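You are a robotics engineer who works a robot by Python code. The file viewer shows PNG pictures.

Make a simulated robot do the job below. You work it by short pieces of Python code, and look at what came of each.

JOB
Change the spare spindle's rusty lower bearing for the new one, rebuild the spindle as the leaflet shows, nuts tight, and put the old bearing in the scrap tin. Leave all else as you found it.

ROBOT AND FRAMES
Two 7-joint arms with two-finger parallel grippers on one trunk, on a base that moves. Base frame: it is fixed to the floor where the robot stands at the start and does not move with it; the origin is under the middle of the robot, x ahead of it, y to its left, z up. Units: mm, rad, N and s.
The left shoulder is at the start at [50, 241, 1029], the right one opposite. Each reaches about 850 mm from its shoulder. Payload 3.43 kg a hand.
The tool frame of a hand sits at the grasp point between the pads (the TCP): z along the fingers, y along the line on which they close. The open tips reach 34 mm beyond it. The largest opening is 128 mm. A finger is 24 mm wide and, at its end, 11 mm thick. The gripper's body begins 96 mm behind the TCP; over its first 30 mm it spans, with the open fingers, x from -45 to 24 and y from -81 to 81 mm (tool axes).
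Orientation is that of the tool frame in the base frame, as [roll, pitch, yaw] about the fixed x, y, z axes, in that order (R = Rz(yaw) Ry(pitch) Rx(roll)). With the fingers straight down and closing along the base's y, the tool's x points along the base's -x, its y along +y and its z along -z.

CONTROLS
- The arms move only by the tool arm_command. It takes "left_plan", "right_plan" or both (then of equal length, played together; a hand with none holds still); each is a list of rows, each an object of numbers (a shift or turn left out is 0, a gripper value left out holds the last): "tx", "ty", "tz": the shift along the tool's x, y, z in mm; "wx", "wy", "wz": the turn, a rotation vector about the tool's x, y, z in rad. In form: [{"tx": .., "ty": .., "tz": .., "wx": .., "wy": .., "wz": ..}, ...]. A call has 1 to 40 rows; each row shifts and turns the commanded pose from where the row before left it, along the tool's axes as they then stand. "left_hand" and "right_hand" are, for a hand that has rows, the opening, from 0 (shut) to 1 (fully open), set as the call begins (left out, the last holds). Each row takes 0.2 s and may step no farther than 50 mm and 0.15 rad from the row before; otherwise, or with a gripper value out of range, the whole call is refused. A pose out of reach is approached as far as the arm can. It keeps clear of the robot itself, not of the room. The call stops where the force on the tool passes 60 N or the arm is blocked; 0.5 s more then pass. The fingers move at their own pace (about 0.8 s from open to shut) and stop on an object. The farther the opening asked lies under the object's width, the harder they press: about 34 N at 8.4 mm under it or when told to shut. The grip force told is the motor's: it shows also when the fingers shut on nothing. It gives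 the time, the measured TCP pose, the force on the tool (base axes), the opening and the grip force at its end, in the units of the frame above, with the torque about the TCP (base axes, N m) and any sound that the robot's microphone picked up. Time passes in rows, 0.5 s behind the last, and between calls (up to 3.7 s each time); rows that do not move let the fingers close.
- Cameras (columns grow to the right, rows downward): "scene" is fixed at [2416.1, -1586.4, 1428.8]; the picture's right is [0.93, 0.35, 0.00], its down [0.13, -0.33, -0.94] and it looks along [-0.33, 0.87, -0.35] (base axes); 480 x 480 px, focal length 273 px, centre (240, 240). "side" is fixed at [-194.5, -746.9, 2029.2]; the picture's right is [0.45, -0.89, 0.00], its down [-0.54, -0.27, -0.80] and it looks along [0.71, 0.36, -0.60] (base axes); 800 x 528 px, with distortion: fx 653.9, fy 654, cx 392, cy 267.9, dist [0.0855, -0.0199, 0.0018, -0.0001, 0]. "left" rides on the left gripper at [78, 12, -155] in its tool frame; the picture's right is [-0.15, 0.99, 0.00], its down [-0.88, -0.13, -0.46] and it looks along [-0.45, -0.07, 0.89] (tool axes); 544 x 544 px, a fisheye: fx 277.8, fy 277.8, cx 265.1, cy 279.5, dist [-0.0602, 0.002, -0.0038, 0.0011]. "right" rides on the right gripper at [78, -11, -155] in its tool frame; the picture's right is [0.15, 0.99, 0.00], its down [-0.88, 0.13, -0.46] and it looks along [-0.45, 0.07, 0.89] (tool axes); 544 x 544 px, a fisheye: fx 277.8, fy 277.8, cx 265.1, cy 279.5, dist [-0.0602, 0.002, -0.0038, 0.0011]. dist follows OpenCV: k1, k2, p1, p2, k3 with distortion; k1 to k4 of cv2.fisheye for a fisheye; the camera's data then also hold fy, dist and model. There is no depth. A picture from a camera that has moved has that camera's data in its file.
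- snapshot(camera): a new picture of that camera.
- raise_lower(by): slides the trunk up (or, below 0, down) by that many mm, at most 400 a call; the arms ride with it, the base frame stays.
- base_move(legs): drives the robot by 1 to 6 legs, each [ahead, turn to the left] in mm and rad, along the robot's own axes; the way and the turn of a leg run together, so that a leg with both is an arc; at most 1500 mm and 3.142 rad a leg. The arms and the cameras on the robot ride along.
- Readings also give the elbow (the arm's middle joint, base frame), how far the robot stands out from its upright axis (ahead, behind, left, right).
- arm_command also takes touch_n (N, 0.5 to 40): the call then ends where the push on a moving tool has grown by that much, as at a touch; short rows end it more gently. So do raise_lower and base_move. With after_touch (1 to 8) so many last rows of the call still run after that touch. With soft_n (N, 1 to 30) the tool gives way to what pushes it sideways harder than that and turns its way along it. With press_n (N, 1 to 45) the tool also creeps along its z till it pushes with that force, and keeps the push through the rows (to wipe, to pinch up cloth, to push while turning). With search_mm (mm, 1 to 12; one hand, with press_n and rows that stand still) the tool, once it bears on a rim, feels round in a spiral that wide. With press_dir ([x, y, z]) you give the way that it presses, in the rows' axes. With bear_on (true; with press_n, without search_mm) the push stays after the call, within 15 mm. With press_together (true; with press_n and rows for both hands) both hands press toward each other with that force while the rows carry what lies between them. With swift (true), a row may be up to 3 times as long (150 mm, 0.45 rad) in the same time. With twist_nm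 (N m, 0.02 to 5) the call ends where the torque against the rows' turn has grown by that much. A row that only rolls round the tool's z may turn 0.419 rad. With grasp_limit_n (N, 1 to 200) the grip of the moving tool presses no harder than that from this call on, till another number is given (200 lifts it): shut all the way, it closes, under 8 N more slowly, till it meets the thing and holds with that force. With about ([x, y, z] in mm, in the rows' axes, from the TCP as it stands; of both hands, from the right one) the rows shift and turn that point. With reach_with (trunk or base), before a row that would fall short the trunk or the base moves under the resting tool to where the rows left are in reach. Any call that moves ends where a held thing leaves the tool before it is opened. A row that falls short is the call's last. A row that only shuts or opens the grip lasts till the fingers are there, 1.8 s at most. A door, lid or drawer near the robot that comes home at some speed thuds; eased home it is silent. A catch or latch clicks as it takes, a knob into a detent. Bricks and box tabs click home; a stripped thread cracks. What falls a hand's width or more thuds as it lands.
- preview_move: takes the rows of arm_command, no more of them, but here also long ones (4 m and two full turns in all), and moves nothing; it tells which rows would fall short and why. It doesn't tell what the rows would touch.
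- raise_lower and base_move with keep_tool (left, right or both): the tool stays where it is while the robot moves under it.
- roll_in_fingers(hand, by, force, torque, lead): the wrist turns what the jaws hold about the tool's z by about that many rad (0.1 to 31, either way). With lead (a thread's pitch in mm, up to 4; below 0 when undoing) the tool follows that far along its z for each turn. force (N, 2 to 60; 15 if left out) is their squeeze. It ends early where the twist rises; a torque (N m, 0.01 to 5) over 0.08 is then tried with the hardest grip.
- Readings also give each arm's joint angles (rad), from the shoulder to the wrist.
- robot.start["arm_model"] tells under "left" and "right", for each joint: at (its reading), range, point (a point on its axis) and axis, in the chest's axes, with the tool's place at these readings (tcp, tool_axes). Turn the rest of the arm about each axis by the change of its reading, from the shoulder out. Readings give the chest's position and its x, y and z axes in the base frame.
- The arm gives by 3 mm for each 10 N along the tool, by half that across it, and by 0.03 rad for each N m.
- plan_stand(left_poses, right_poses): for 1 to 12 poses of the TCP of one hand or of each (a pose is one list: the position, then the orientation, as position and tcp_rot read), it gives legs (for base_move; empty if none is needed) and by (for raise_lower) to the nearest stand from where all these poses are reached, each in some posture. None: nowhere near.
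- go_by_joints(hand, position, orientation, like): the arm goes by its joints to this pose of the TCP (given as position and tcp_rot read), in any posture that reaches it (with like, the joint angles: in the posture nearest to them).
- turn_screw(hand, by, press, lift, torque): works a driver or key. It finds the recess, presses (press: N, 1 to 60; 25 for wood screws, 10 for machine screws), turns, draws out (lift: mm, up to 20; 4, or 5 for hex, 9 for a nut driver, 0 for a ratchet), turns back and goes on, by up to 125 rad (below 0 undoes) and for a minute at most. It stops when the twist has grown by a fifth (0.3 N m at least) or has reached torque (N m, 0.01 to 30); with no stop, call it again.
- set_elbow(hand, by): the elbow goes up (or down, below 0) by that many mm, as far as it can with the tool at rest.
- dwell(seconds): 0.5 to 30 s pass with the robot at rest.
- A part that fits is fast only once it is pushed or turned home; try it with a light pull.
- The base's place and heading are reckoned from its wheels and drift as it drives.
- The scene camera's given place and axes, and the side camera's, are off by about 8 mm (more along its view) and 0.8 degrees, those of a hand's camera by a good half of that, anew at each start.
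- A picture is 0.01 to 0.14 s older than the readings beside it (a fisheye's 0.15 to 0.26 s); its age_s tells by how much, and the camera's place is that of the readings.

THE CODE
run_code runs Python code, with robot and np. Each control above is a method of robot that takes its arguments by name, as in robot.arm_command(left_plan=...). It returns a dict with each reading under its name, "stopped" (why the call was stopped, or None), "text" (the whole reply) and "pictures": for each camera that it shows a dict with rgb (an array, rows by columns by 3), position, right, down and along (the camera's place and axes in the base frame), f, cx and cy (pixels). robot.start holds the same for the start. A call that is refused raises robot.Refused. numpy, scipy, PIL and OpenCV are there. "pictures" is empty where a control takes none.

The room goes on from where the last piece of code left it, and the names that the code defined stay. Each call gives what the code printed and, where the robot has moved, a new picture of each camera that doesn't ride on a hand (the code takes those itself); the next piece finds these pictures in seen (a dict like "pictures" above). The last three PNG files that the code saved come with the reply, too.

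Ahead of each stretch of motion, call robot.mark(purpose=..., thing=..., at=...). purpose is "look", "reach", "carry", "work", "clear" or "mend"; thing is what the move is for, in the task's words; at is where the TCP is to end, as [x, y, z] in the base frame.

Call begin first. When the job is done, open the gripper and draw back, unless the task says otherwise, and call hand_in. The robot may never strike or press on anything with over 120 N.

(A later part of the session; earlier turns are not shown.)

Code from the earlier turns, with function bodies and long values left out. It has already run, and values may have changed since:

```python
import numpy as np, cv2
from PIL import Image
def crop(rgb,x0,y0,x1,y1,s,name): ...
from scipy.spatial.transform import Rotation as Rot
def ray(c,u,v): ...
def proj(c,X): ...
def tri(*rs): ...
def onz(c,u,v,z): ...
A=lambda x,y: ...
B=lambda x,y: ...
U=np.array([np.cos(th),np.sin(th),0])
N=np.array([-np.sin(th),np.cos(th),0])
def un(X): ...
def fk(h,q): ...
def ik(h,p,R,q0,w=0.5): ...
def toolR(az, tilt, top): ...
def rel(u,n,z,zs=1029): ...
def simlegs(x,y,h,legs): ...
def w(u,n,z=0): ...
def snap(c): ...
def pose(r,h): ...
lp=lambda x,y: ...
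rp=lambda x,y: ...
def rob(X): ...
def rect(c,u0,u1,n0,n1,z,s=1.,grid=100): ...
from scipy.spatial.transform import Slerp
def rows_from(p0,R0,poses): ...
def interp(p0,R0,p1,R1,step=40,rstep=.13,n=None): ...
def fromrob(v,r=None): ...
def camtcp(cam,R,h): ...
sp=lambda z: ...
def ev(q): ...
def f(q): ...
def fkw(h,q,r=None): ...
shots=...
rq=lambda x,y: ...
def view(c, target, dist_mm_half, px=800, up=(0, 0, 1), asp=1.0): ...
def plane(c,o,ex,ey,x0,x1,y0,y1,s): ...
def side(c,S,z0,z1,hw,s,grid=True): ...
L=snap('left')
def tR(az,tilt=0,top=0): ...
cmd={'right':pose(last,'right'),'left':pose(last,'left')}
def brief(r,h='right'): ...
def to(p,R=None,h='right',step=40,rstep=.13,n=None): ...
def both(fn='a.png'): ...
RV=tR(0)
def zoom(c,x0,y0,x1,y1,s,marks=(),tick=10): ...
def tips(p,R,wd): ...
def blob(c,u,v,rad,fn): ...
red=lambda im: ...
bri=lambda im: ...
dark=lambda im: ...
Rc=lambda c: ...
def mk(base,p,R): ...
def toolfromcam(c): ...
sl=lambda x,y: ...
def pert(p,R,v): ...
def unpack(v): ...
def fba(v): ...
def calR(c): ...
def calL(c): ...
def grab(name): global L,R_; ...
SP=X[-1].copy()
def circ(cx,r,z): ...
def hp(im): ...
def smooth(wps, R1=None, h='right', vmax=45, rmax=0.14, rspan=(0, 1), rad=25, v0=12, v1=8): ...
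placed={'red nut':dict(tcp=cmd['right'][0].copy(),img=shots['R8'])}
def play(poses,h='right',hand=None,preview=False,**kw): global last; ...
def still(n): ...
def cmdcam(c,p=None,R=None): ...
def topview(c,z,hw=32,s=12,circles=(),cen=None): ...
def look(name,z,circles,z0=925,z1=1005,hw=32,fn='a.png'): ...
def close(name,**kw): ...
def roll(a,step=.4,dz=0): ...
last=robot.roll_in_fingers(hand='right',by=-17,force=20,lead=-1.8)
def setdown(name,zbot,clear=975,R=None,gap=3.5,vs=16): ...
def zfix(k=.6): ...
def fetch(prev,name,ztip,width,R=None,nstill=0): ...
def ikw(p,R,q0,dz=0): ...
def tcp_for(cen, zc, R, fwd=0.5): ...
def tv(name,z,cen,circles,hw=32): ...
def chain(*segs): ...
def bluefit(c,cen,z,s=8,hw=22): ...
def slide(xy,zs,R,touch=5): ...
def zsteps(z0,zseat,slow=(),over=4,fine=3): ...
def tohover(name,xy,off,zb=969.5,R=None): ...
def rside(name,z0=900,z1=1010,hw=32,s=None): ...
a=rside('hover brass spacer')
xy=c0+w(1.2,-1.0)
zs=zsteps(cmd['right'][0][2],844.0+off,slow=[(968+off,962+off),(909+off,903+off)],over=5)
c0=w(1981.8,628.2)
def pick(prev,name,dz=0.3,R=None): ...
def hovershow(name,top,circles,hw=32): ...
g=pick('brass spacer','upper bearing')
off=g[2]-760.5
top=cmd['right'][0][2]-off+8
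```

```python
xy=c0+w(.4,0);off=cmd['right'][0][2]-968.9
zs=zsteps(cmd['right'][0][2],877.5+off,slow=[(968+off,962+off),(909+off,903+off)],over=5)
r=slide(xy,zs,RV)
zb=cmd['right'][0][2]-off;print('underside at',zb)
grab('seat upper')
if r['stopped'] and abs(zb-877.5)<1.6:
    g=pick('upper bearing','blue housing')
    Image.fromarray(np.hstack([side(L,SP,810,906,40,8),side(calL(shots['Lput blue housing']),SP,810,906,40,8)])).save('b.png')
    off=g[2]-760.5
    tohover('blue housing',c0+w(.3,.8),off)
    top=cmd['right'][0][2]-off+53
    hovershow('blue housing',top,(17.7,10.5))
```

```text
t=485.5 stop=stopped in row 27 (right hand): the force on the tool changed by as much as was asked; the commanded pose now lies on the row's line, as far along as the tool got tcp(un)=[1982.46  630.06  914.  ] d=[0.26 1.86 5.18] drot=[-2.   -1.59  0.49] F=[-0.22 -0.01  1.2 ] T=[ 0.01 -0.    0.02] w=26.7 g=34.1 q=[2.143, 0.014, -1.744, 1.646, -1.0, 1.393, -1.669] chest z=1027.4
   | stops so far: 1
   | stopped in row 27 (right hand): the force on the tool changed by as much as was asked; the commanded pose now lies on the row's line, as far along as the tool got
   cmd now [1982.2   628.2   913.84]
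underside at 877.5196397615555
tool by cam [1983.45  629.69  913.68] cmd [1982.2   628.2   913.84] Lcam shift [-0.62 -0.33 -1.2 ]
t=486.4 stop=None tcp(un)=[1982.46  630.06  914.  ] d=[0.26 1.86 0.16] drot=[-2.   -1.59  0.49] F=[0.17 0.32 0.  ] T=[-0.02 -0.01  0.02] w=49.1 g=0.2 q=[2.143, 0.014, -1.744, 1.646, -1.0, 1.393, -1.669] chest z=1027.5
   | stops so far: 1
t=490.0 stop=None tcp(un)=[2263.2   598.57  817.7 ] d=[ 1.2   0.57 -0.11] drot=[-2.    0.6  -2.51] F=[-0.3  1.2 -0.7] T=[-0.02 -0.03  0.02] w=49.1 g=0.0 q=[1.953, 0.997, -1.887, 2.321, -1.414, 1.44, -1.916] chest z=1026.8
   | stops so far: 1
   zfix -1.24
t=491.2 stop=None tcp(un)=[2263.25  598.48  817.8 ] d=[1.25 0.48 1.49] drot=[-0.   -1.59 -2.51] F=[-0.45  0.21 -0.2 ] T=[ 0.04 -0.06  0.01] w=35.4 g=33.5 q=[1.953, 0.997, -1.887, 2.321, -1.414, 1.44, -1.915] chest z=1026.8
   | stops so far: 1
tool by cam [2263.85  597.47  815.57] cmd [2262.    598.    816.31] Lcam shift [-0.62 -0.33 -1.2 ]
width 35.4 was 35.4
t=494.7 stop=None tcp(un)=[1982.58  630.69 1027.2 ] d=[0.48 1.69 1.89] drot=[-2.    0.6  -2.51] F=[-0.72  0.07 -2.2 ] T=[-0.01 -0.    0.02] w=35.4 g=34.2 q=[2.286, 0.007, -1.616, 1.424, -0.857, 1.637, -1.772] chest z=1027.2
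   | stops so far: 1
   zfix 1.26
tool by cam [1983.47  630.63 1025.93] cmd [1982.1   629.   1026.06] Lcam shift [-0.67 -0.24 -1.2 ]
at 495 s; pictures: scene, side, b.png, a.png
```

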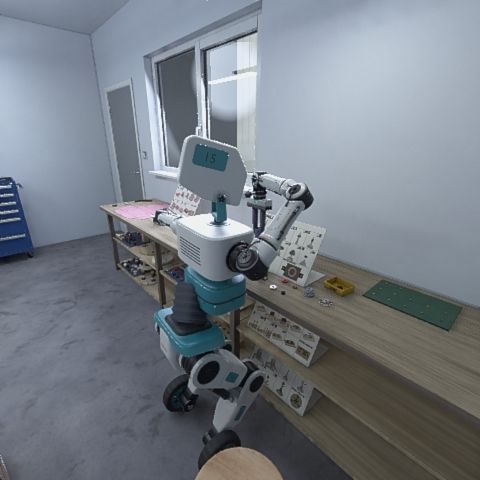

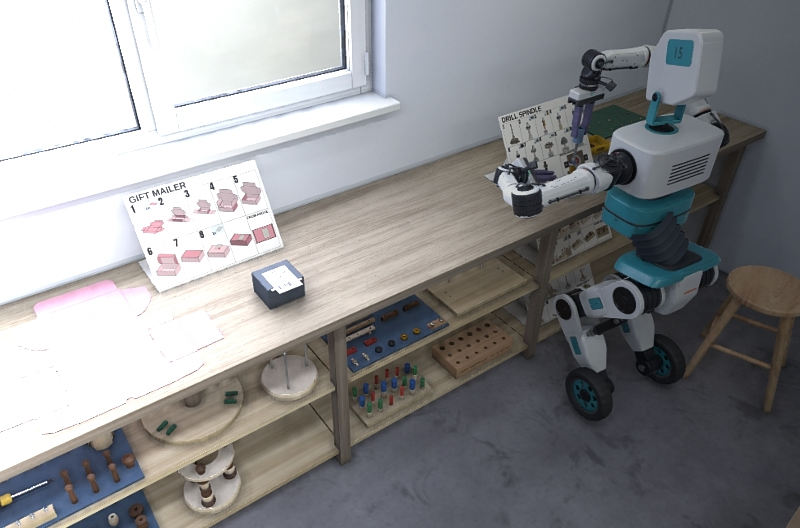

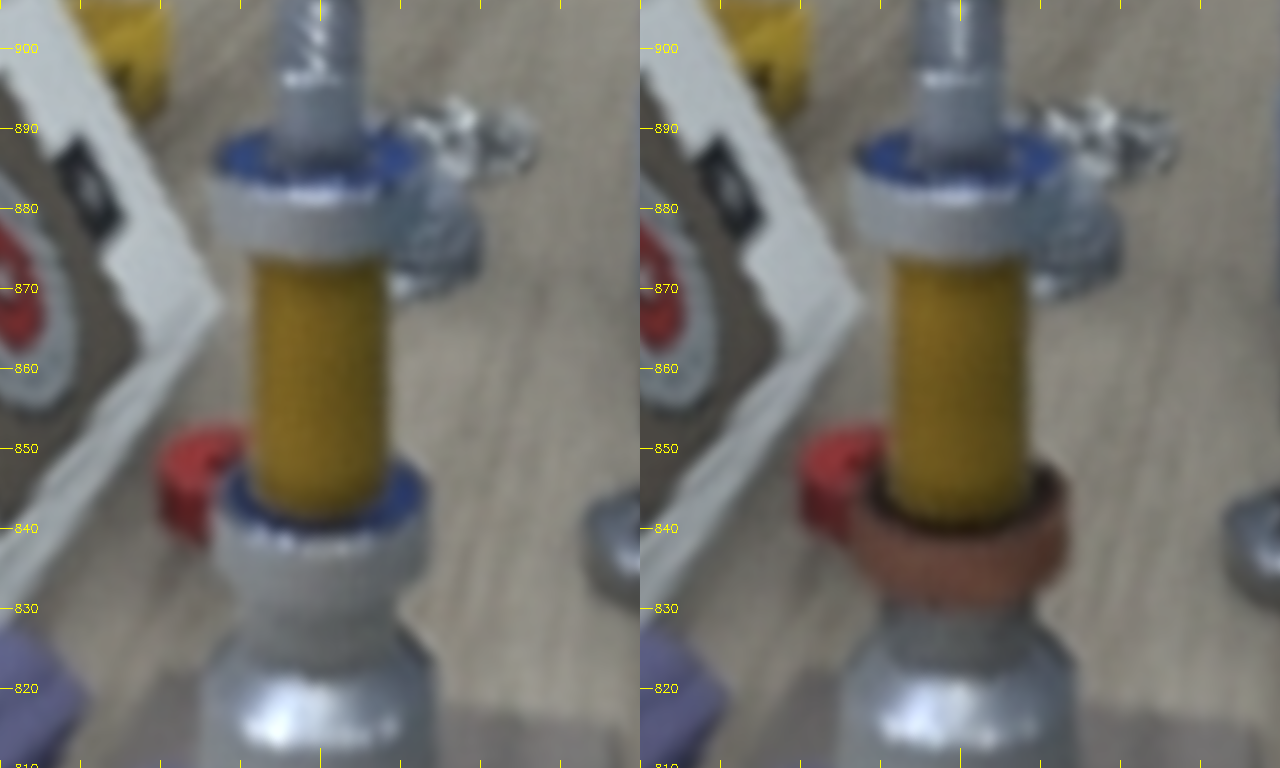

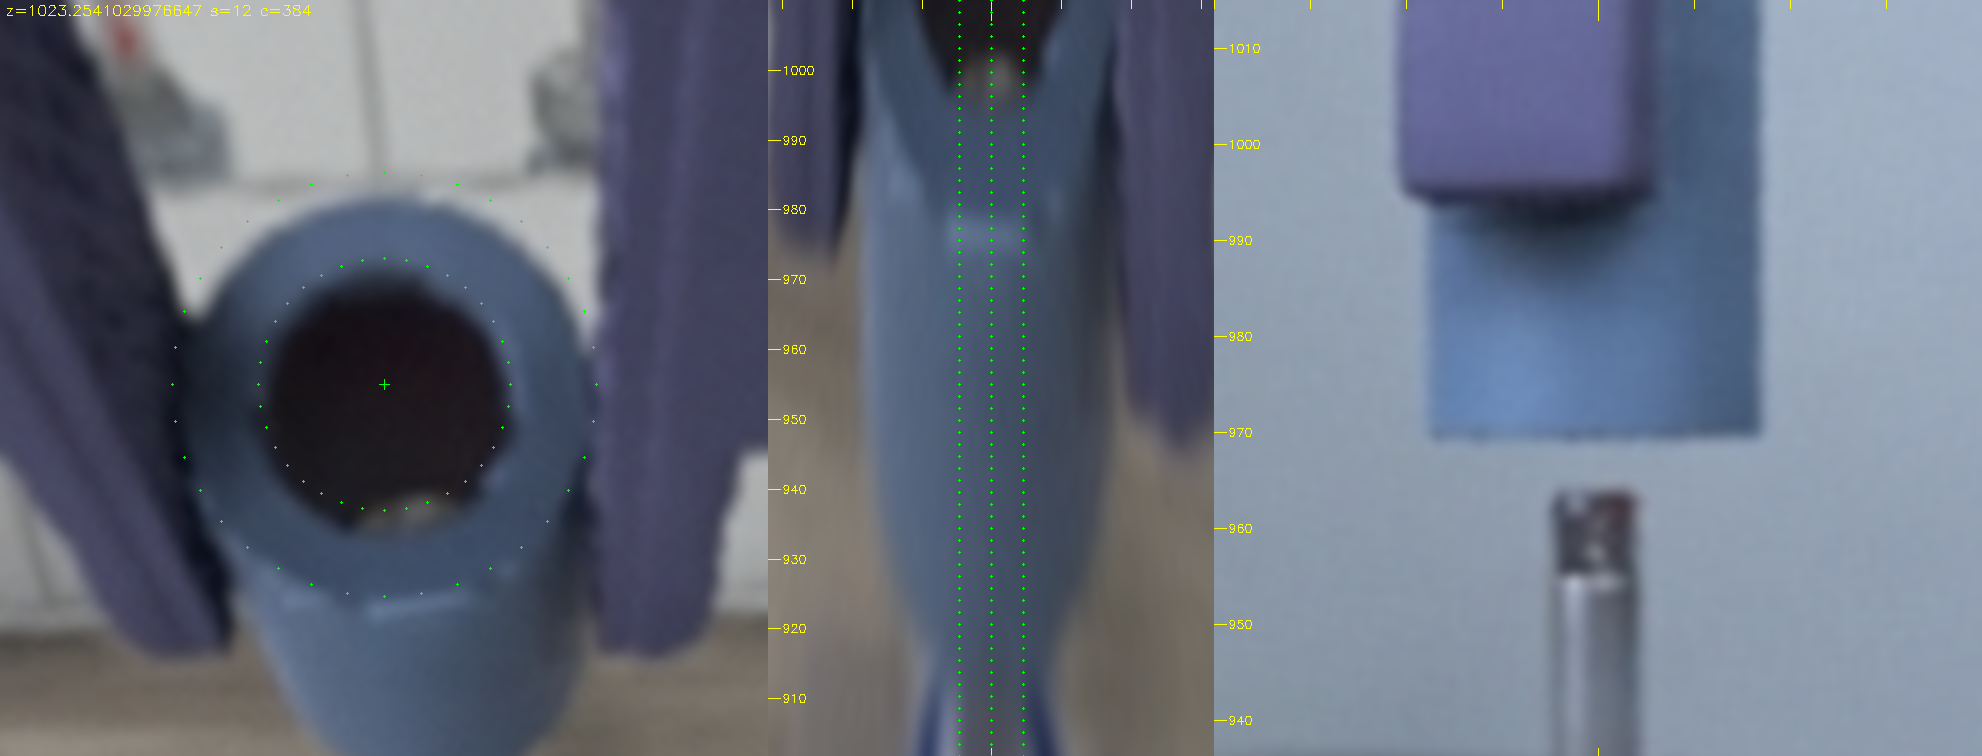

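```python
xy=cmd['right'][0].copy();off=xy[2]-969.4
play(smooth([[xy[0],xy[1],893+off]],vmax=22,v0=6,v1=6))
zs=zsteps(cmd['right'][0][2],836+off,slow=[(892+off,883+off),(848+off,842+off)],over=5)
r=slide(xy,zs,RV)
zb=cmd['right'][0][2]-off;print('underside at',zb)
grab('seat housing')
Image.fromarray(np.hstack([side(L,SP,810,906,40,8),side(calL(shots['Lgrip blue housing']),SP,810,906,40,8)])).save('b.png')
```

```text
t=496.1 stop=None tcp(un)=[1982.7   629.17  949.9 ] d=[0.6  0.17 0.24] drot=[-2.    0.6  -2.51] F=[ 0.45 -0.21 -1.4 ] T=[ 0.02 -0.02 -0.01] w=35.4 g=33.9 q=[2.192, 0.017, -1.703, 1.59, -0.946, 1.463, -1.703] chest z=1027.2
   | stops so far: 1
t=500.7 stop=stopped in row 20 (right hand): the force on the tool changed by as much as was asked; the commanded pose now lies on the row's line, as far along as the tool got tcp(un)=[1982.3   629.29  893.4 ] d=[0.2  0.29 5.74] drot=[-0.   -1.59 -2.51] F=[0.03 0.58 0.6 ] T=[-0.01 -0.02 -0.02] w=35.4 g=34.1 q=[2.126, 0.005, -1.784, 1.672, -1.023, 1.342, -1.658] chest z=1027.0
   | stops so far: 1
   | stopped in row 20 (right hand): the force on the tool changed by as much as was asked; the commanded pose now lies on the row's line, as far along as the tool got
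   cmd now [1982.1   629.    893.62]
underside at 836.9560002067459
tool by cam [1982.63  629.61  893.84] cmd [1982.1   629.    893.62] Lcam shift [-0.53 -0.28 -1.2 ]
at 501 s; pictures: scene, side, b.png
```

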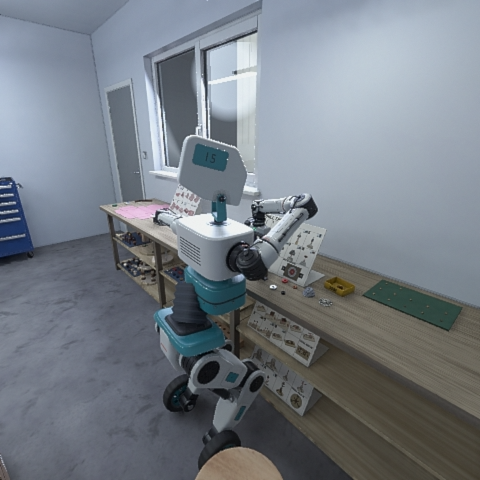

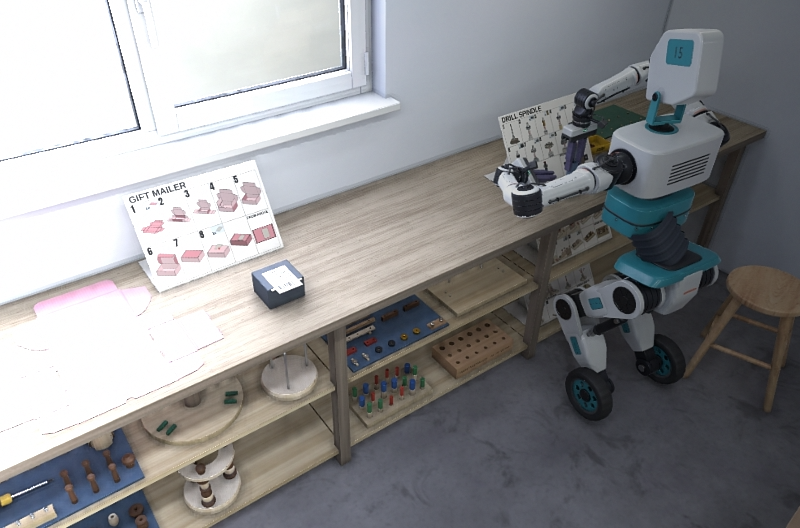

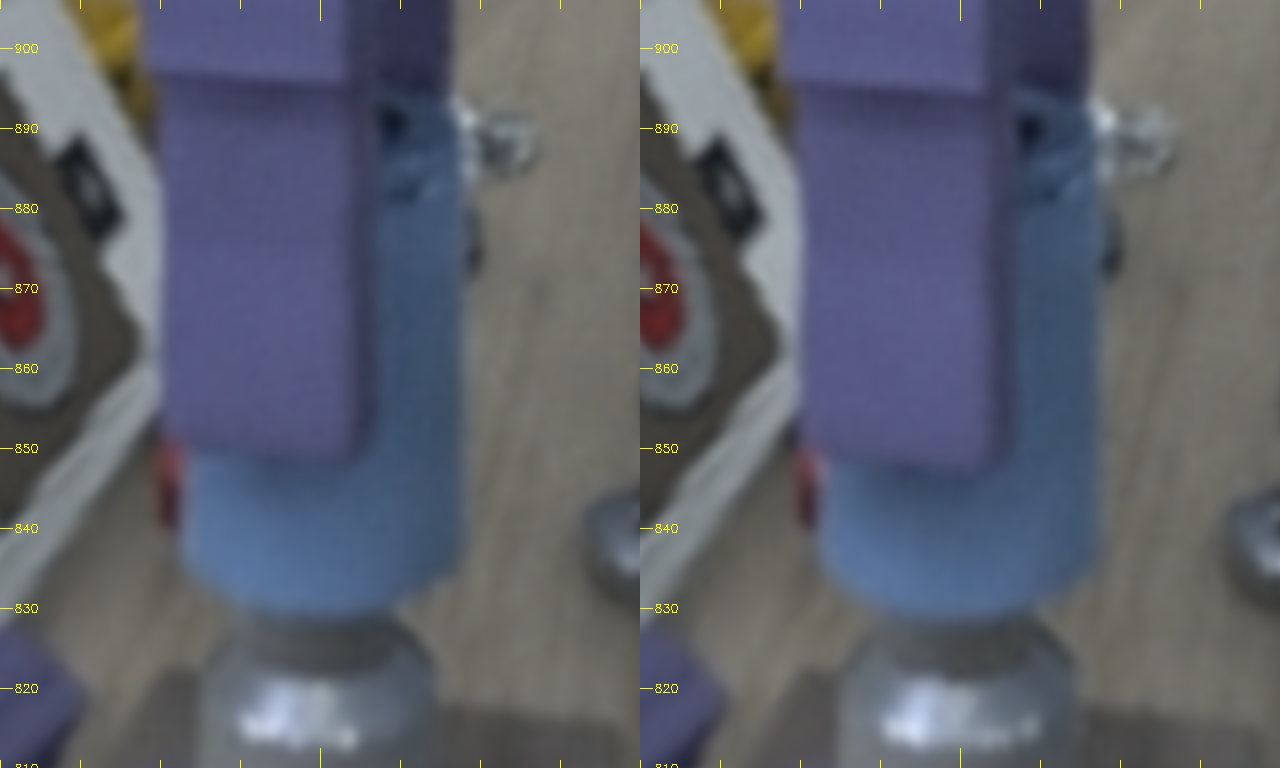

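```python
c0=w(1982.0,628.3)
g=pick('blue housing','black collar',dz=.8)
Image.fromarray(np.hstack([side(L,SP,810,906,40,8),side(calL(shots['Lput black collar']),SP,810,906,40,8)])).save('b.png')
off=g[2]-760.5
tohover('black collar',c0,off)
top=cmd['right'][0][2]-off+13
hovershow('black collar',top,(9.5,6))
```

```text
t=501.8 stop=None tcp(un)=[1982.34  629.2   893.3 ] d=[ 0.24  0.2  -0.32] drot=[-0.   -1.59 -2.51] F=[ 0.01 -0.22 -0.1 ] T=[ 0.04 -0.   -0.04] w=48.8 g=0.0 q=[2.126, 0.005, -1.784, 1.672, -1.023, 1.342, -1.658] chest z=1027.0
   | stops so far: 1
t=505.2 stop=None tcp(un)=[2191.09  598.29  801.7 ] d=[-0.91  0.29 -1.1 ] drot=[-1.   -2.59 -0.51] F=[-0.55  0.61  1.  ] T=[-0.04 -0.05 -0.03] w=48.8 g=0.0 q=[1.953, 0.707, -1.934, 2.283, -1.417, 1.306, -1.696] chest z=1027.4
   | stops so far: 1
   zfix -0.96
t=506.3 stop=None tcp(un)=[2191.05  598.38  801.3 ] d=[-0.95  0.38 -0.  ] drot=[ 1.   -2.59 -0.51] F=[-0.45  0.21  0.3 ] T=[-0.01  0.   -0.01] w=18.5 g=34.3 q=[1.951, 0.709, -1.934, 2.283, -1.419, 1.306, -1.696] chest z=1027.4
   | stops so far: 1
tool by cam [2191.49  597.03  801.57] cmd [2192.   598.   801.3] Lcam shift [-0.53 -0.28 -1.2 ]
width 18.5 was 18.9
t=509.6 stop=None tcp(un)=[1982.38  629.56 1010.6 ] d=[0.38 1.26 0.3 ] drot=[-1.   -1.59 -2.51] F=[ 0.48  0.59 -0.7 ] T=[-0.02 -0.01  0.03] w=18.5 g=34.0 q=[2.269, 0.014, -1.635, 1.473, -0.871, 1.595, -1.752] chest z=1027.8
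   | stops so far: 1
   zfix 0.03
tool by cam [1984.8   628.59 1010.07] cmd [1982.    628.3  1010.32] Lcam shift [-0.62 -0.33 -1.2 ]
at 510 s; pictures: scene, side, b.png, a.png
```

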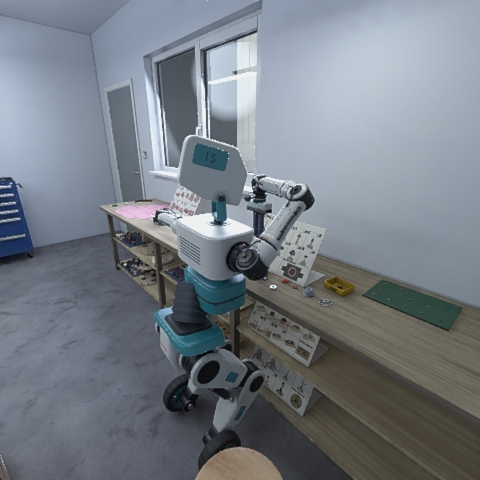

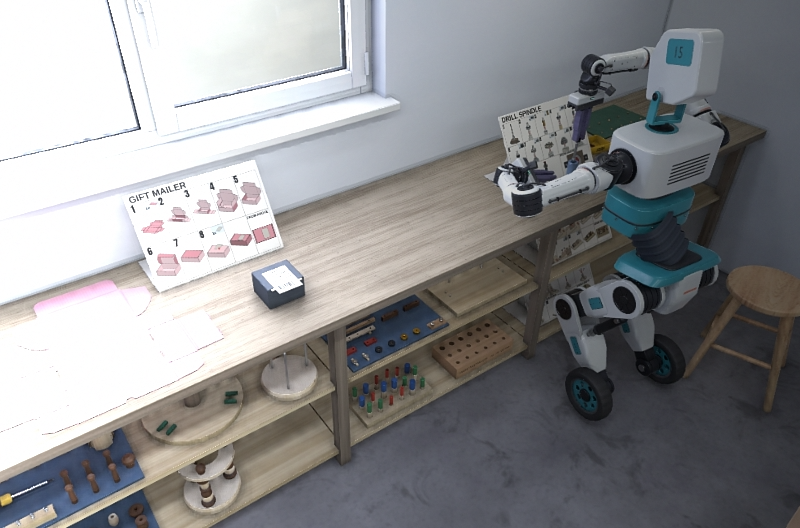

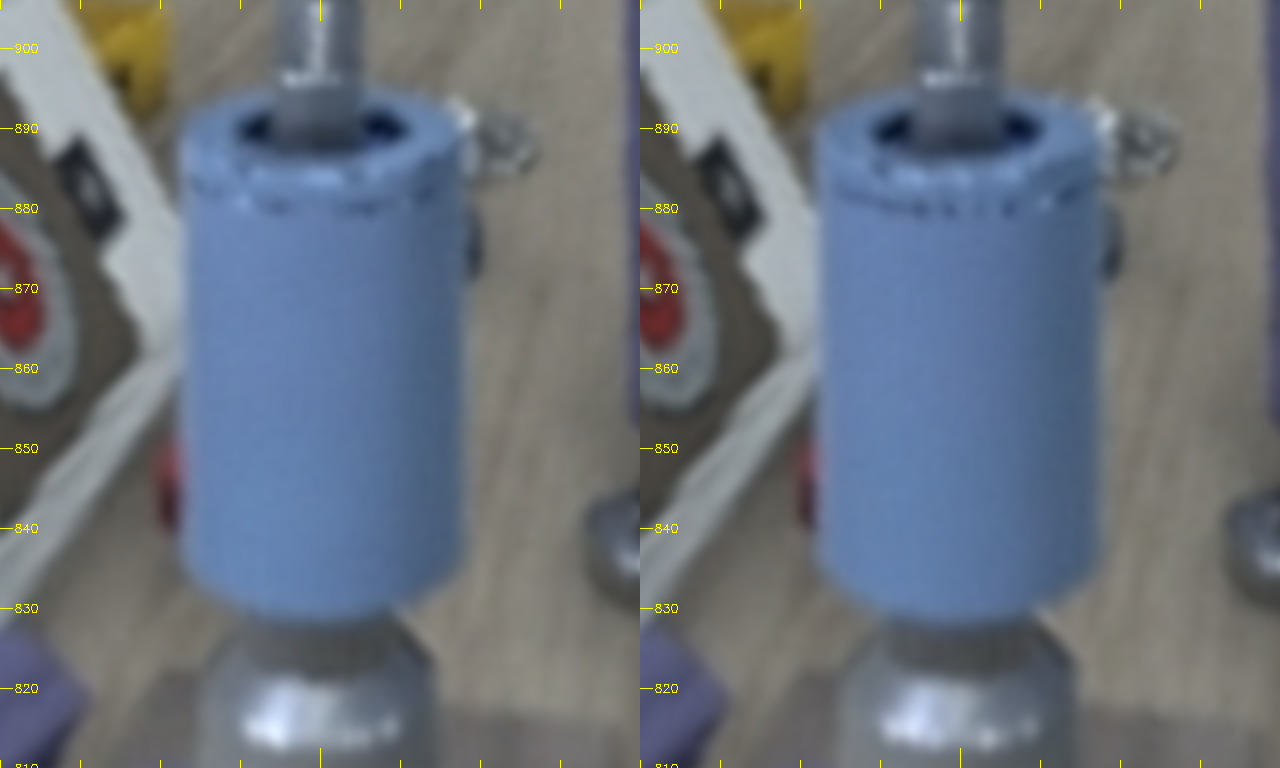

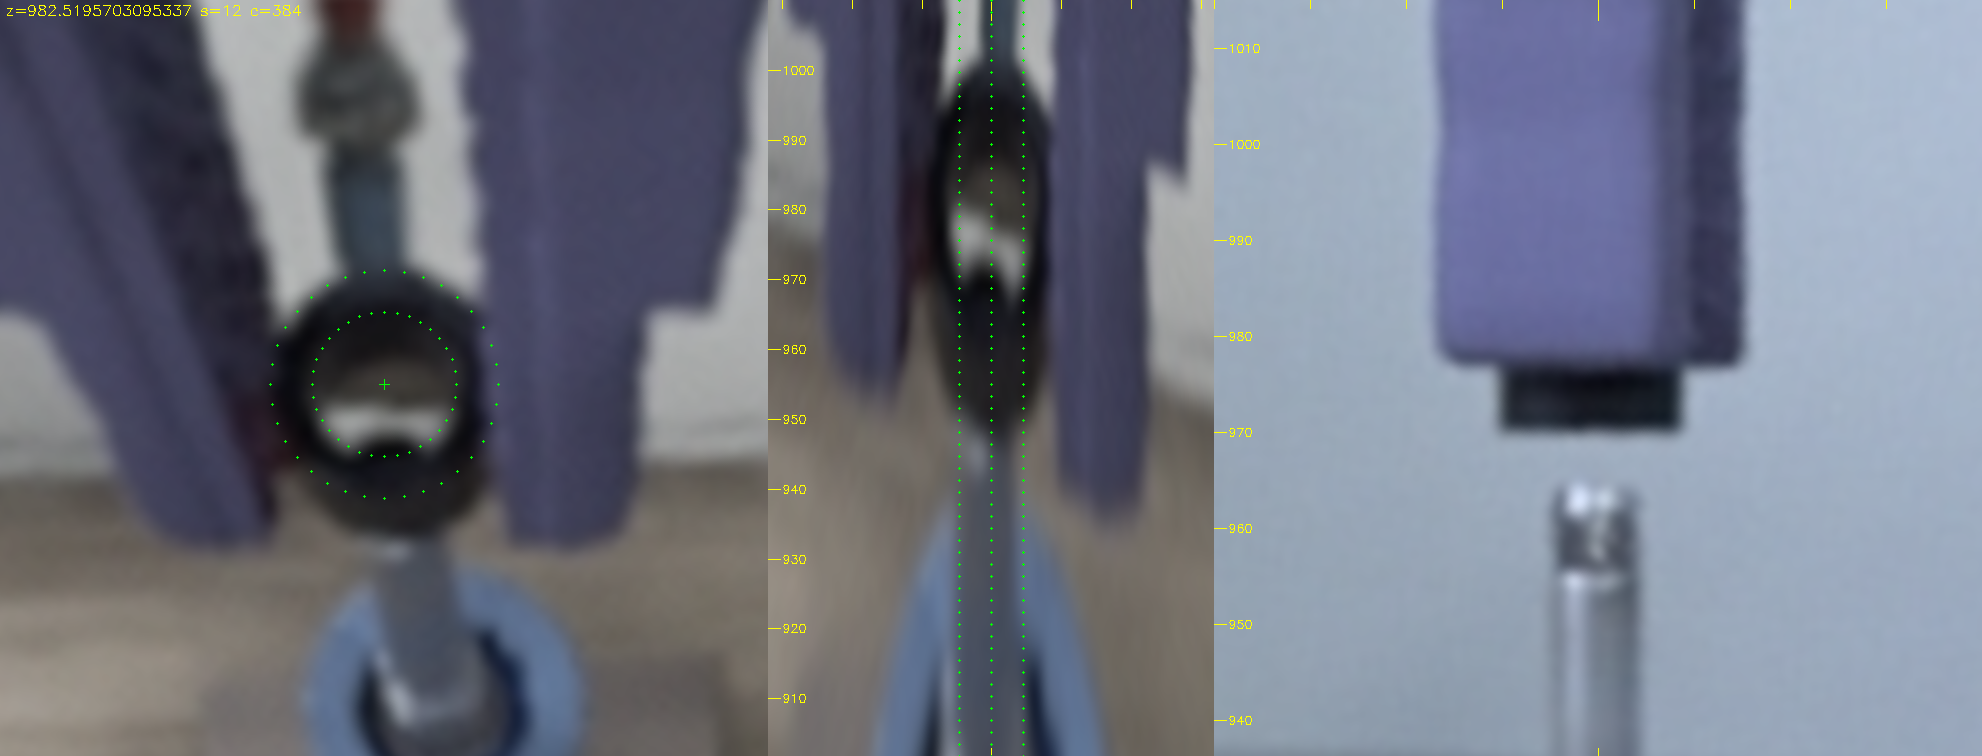

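```python
xy=c0+w(-.5,-.3);off=cmd['right'][0][2]-970.0
zs=zsteps(cmd['right'][0][2],885.5+off,slow=[(968+off,962+off),(909+off,903+off),(892+off,885+off)],over=5)
r=slide(xy,zs,RV)
zb=cmd['right'][0][2]-off;print('underside at',zb)
grab('seat collar')
if r['stopped'] and abs(zb-885.5)<1.6:
    c0=w(1981.6,628.1)
    g=pick('black collar','ring nut',dz=0.2)
    Image.fromarray(np.hstack([side(L,SP,830,926,40,8),side(calL(shots['Lput ring nut']),SP,830,926,40,8)])).save('b.png')
    off=g[2]-760.3
    tohover('ring nut',c0+w(0,-.5),off)
    top=cmd['right'][0][2]-off+10
    hovershow('ring nut',top,(15.5,6))
```

```text
t=515.5 stop=stopped in row 27 (right hand): the force on the tool changed by as much as was asked; the commanded pose now lies on the row's line, as far along as the tool got tcp(un)=[1981.11  628.55  926.5 ] d=[-0.39  0.55  5.68] drot=[-1.   -1.59 -2.51] F=[ 0.19 -0.35 -0.4 ] T=[-0.03 -0.03  0.03] w=18.5 g=34.3 q=[2.166, 0.014, -1.735, 1.632, -0.977, 1.41, -1.679] chest z=1027.7
   | stops so far: 1
   | stopped in row 27 (right hand): the force on the tool changed by as much as was asked; the commanded pose now lies on the row's line, as far along as the tool got
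   cmd now [1981.5   628.    926.12]
underside at 885.7960499001435
tool by cam [1982.77  628.13  925.73] cmd [1981.5   628.    926.12] Lcam shift [-0.53 -0.28 -1.2 ]
t=516.2 stop=None tcp(un)=[1981.11  628.55  926.5 ] d=[-0.39  0.55  0.38] drot=[-1.   -1.59 -2.51] F=[ 0.06 -0.54  0.1 ] T=[-0.02  0.02  0.  ] w=43.5 g=0.1 q=[2.166, 0.014, -1.735, 1.632, -0.977, 1.41, -1.679] chest z=1027.7
   | stops so far: 1
t=519.4 stop=None tcp(un)=[2128.99  598.79  796.  ] d=[ 0.99  0.79 -1.41] drot=[-3.   -1.59 -2.51] F=[-0.07 -0.72  0.  ] T=[-0.01 -0.02 -0.02] w=43.5 g=0.0 q=[1.972, 0.454, -1.944, 2.189, -1.372, 1.218, -1.567] chest z=1027.8
   | stops so far: 1
   zfix -1.66
t=520.8 stop=None tcp(un)=[2129.07  599.06  795.8 ] d=[ 1.07  1.06 -0.11] drot=[-3.   -1.59 -2.51] F=[-0.78 -0.87 -0.6 ] T=[0.01 0.02 0.01] w=30.5 g=34.2 q=[1.972, 0.454, -1.944, 2.187, -1.372, 1.218, -1.567] chest z=1027.8
   | stops so far: 1
tool by cam [2130.5  599.6  795.3] cmd [2128.    598.    795.91] Lcam shift [-0.62 -0.33 -1.2 ]
width 30.5 was 30.4
t=523.7 stop=None tcp(un)=[1981.73  628.65 1006.5 ] d=[0.13 1.05 1.39] drot=[-1.   -1.59 -2.51] F=[-0.04 -0.36 -0.3 ] T=[-0.01 -0.02 -0.02] w=30.5 g=34.0 q=[2.267, 0.012, -1.641, 1.48, -0.873, 1.585, -1.751] chest z=1028.2
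   | stops so far: 1
   zfix 0.78
tool by cam [1982.99  629.   1005.28] cmd [1981.6   627.6  1005.58] Lcam shift [-0.67 -0.24 -1.3 ]
at 524 s; pictures: scene, side, b.png, a.png
```

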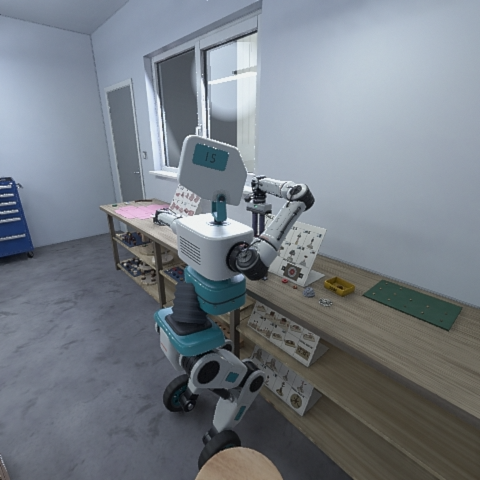

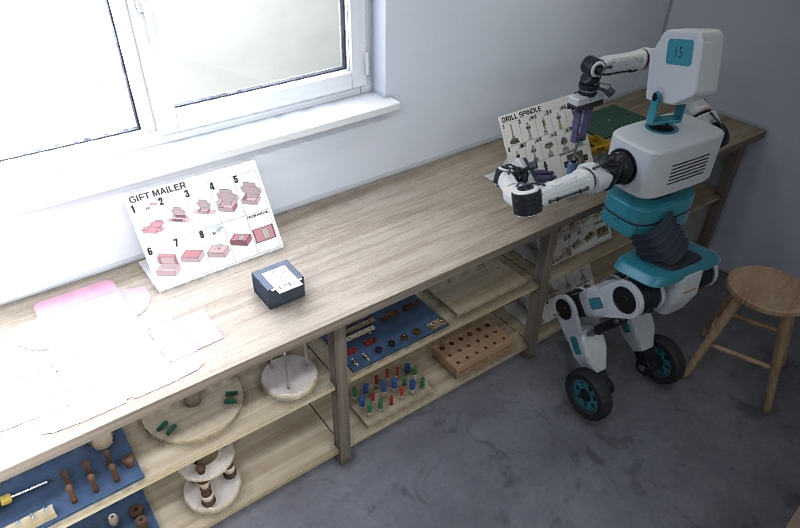

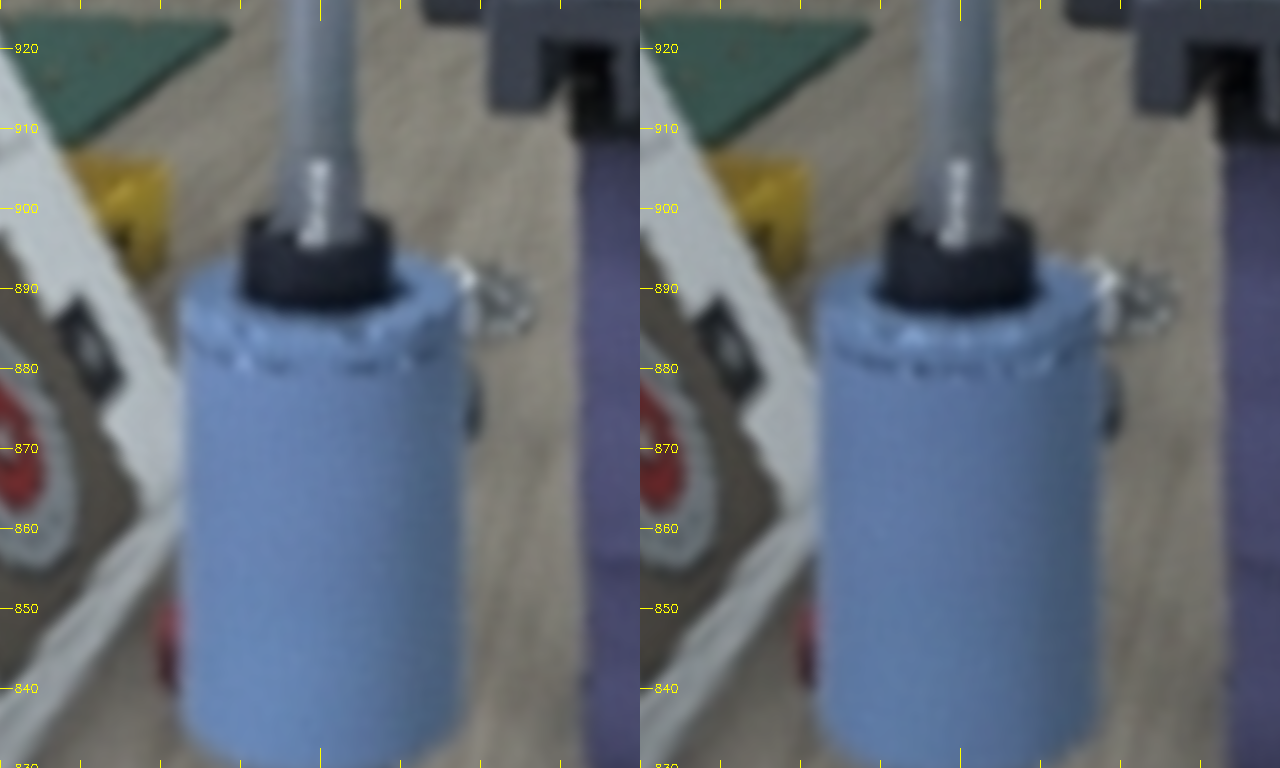

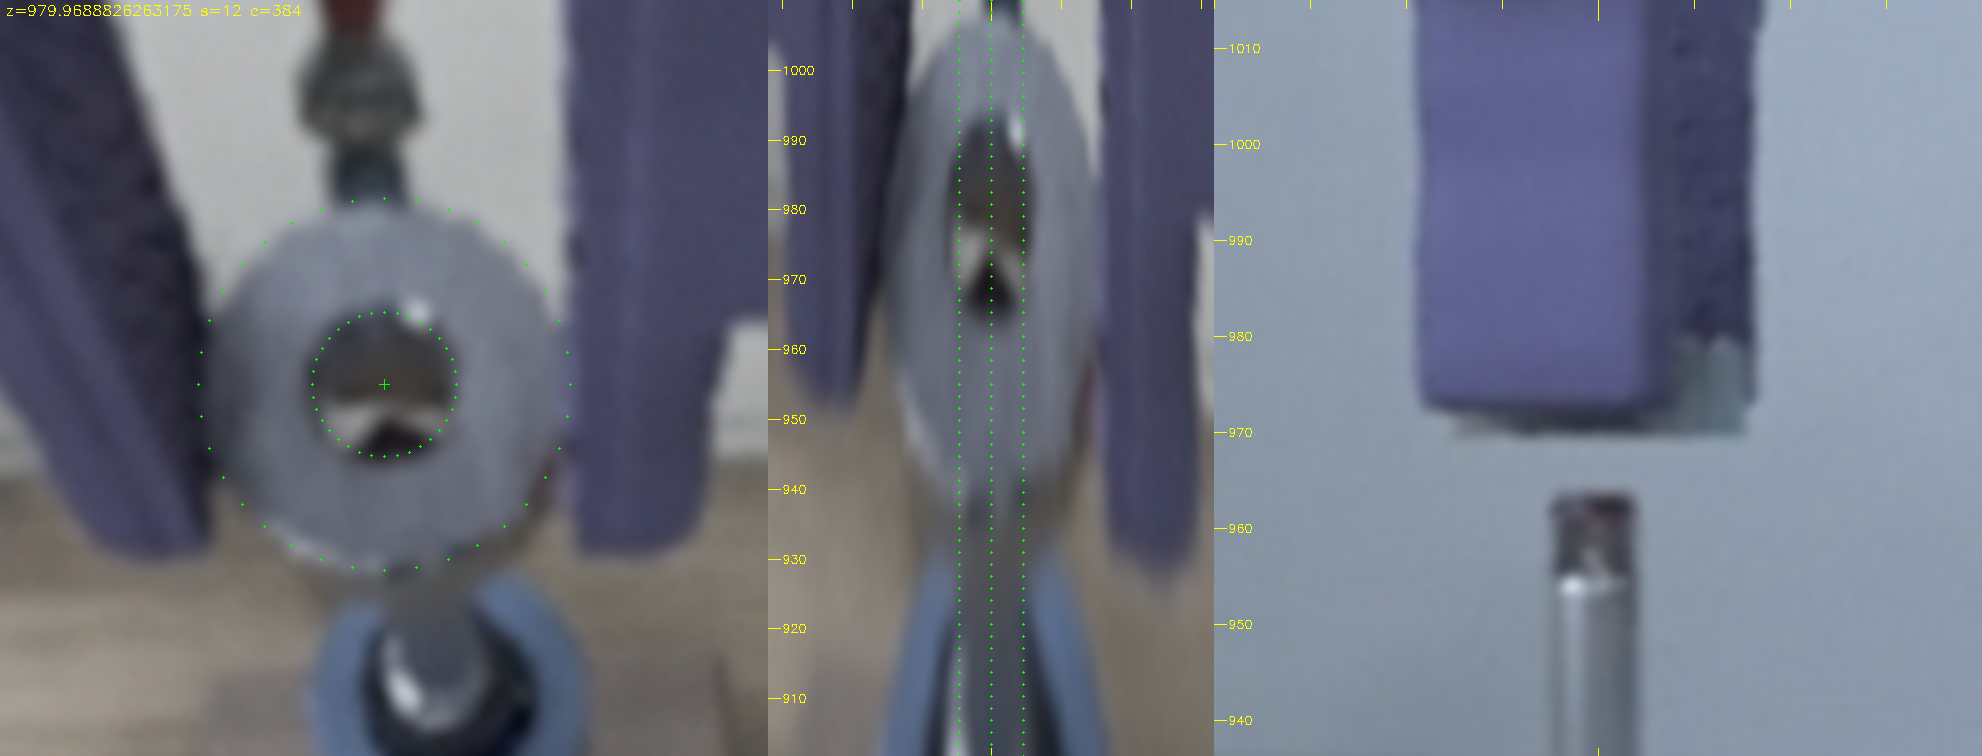

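```python
xy=cmd['right'][0]+w(0,.2);off=cmd['right'][0][2]-969.7
zs=zsteps(cmd['right'][0][2],905+off,slow=[(968+off,962+off)],over=6,fine=4)
r=slide(xy,zs,RV,touch=4)
zb=cmd['right'][0][2]-off;print('underside at',zb)
look('start ring',zb+10,(15.5,6),z0=870,z1=950)
```

```text
t=528.9 stop=stopped in row 23 (right hand): the force on the tool changed by as much as was asked; the commanded pose now lies on the row's line, as far along as the tool got tcp(un)=[1981.35  629.58  940.6 ] d=[-0.25  1.78  5.72] drot=[-1.   -1.59 -2.51] F=[-0.09  0.18  1.1 ] T=[-0.    0.02  0.01] w=30.5 g=33.9 q=[2.171, 0.016, -1.705, 1.609, -0.969, 1.449, -1.684] chest z=1028.1
   | stops so far: 1
   | stopped in row 23 (right hand): the force on the tool changed by as much as was asked; the commanded pose now lies on the row's line, as far along as the tool got
   cmd now [1981.6   627.8   940.16]
underside at 904.2813794787085
tool by cam [1981.16  629.07  939.72] cmd [1981.6   627.8   940.16] Lcam shift [-0.62 -0.33 -1.2 ]
at 529 s; pictures: scene, side, a.png
```

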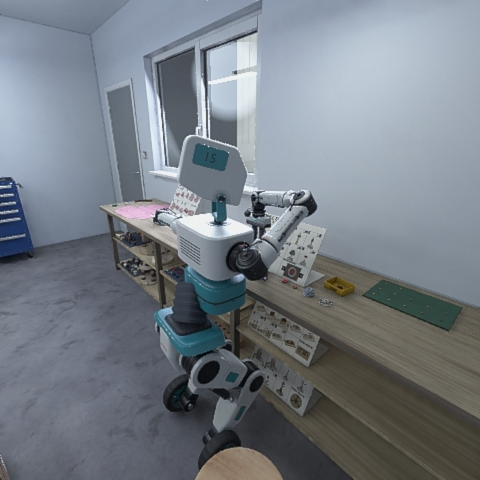

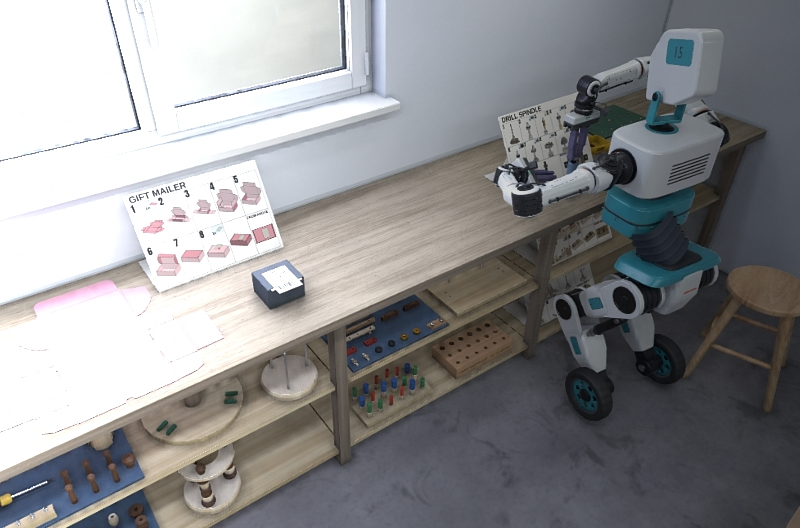

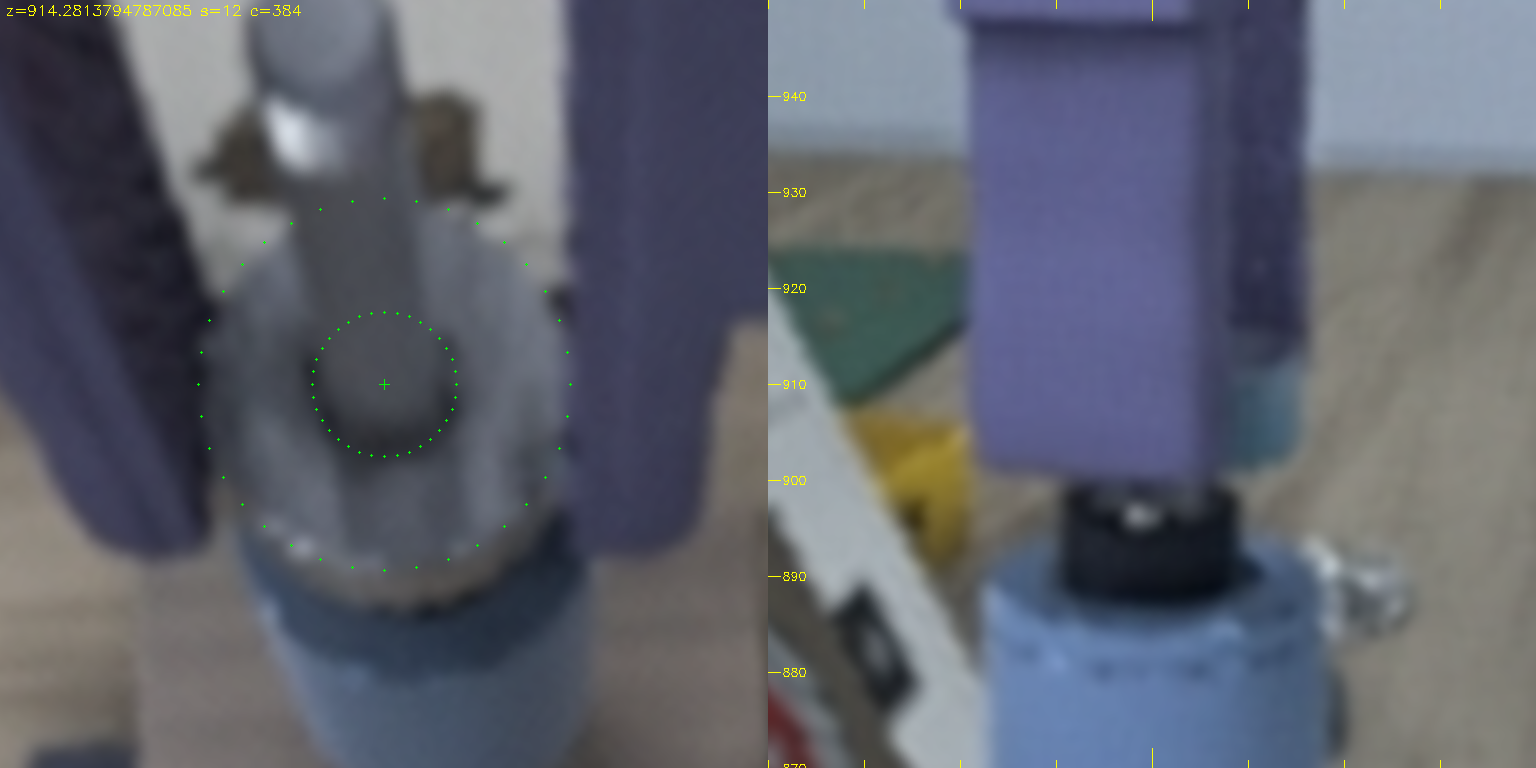

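```python
robot.mark(purpose='work',thing='ring nut',at=(c0+[0,0,934]).tolist())
last=robot.roll_in_fingers(hand='right',by=31,force=20,torque=0.5,lead=1.8);brief(last)
grab('ring on1')
Image.fromarray(np.hstack([side(L,SP,870,950,40,9.6),side(calL(shots['Lput fan']),SP,870,950,40,9.6)])).save('a.png')
```

```text
t=589.1 stop=None tcp(un)=[1980.73  629.25  934.8 ] d=[-0.87  1.45 -5.36] drot=[   5.24   16.3  2783.43] F=[ 0.05 -0.31 -0.2 ] T=[0.01 0.02 0.01] w=46.9 g=0.1 q=[2.093, 0.028, -1.642, 1.611, -1.04, 1.497, 1.848] chest z=1027.5
   | stops so far: 1
   | fingers rolled: 19.199
   | strokes: 7
tool by cam [1981.02  629.57  934.78] cmd [1981.6   627.8   940.16] Lcam shift [-0.62 -0.33 -1.2 ]
at 589 s; pictures: scene, side, a.png
```

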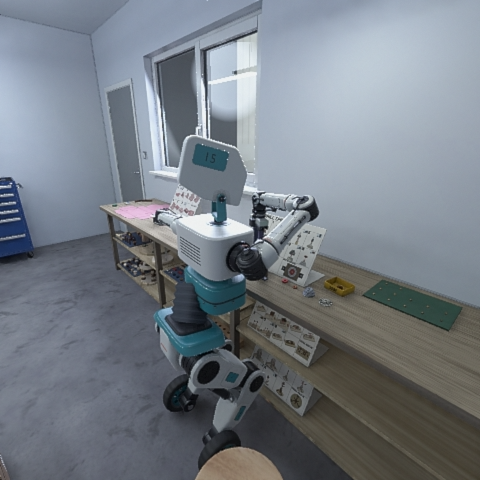

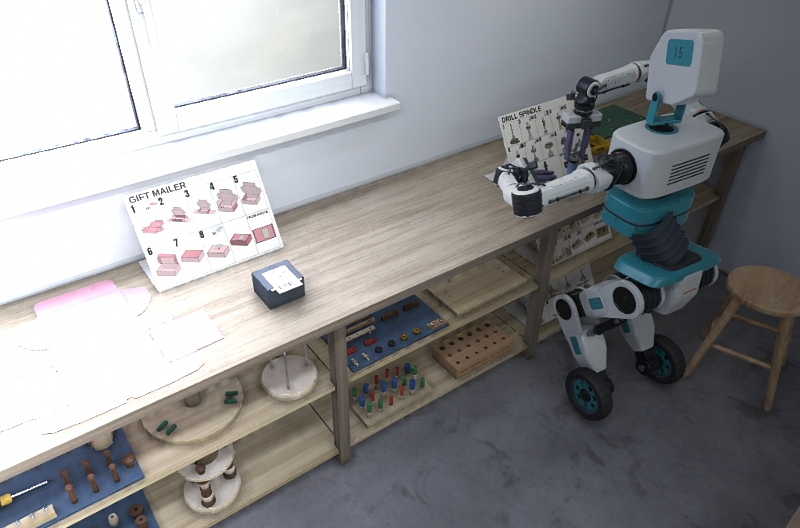

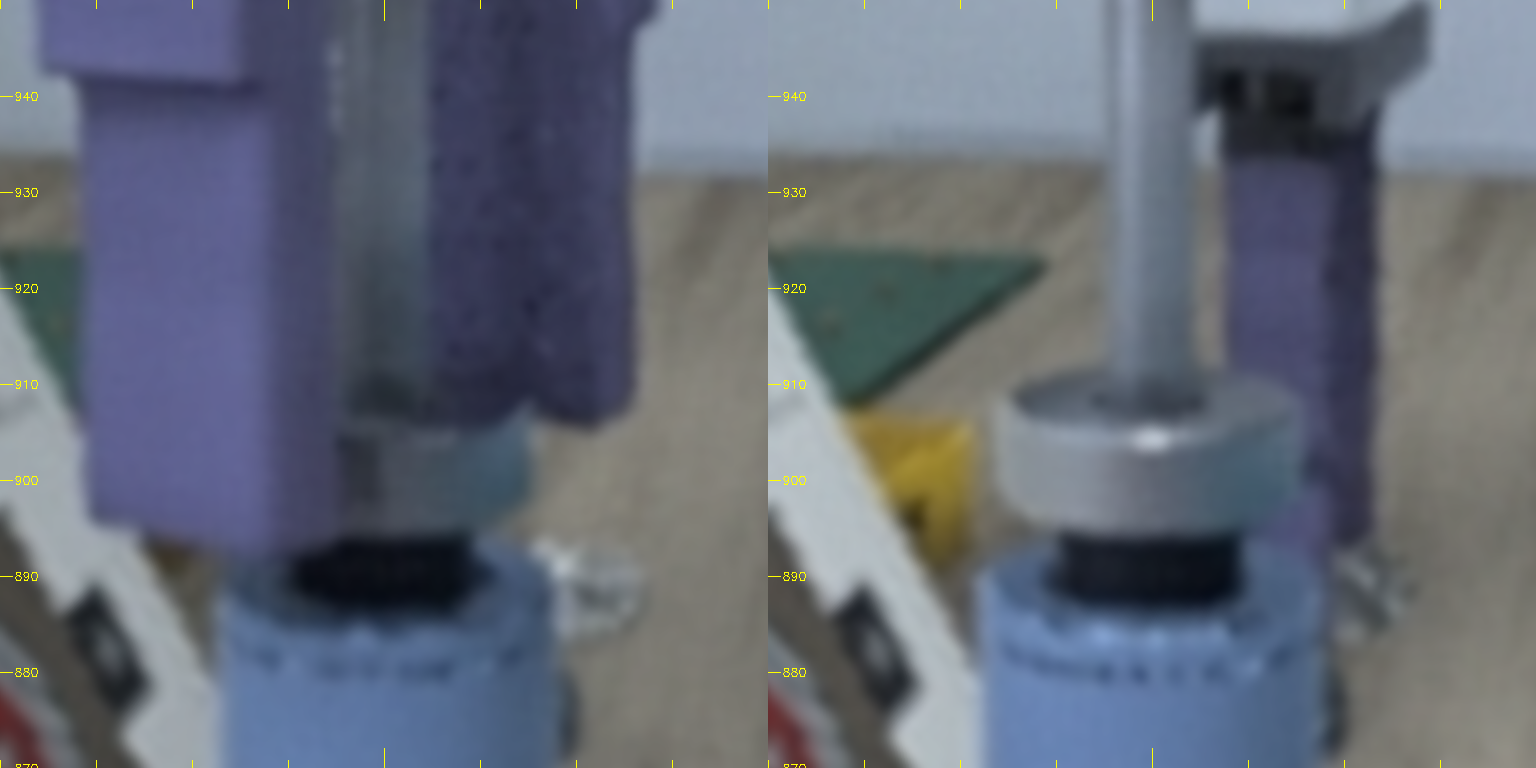

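```python
def rebase(name):
    pc,Rcm=toolfromcam(shots['R'+name]);pr,Rr=pose(last,'right')
    cmd['right']=((pc+pr)/2,Slerp([0,1],Rot.from_matrix([Rcm,Rr]))(.5).as_matrix());print('z axis',un(cmd['right'][1][:,2])*1000)
def yaw_of(R): 
    x=-R[:,0];return np.degrees(np.arctan2(-x@U,x@N))
def swing(p1,az1,turn):
    # to upright pose az1 by a roll of about `turn` rad about the tool's z; small lean and shift are spread over the first rows
    p0,R0=cmd['right'];R1=tR(az1);n=int(np.ceil(abs(turn)/.4))
    Rs=R1@Rot.from_euler('z',-turn).as_matrix()
    return [(p1,Rs)]+[(p1,Rs@Rot.from_euler('z',turn*i/n).as_matrix()) for i in range(1,n+1)]
rebase('ring on1');a0=yaw_of(cmd['right'][1]);print(a0)
turn=-(np.radians(40-a0)%(2*np.pi)); print(turn)
if turn>-2: turn-=2*np.pi
cR=w(1981.9,629.0)
pl=swing(cR+[0,0,933.3],40,turn);print(len(pl),play(pl,preview=True))
print(rows_from(*cmd['right'],pl)[0])
```

```text
z axis [  -5.39   -9.84 -999.94]
159.40413926531224
-4.199189936490045
12 every row is in reach
{'tx': -0.006238099685730862, 'ty': 1.1059599451773139, 'tz': 1.4880111260679456, 'wx': -0.001583025336842129, 'wy': 0.01111209389964048, 'wz': -8.795455434824627e-06}
at 589 s; pictures: scene, side
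```

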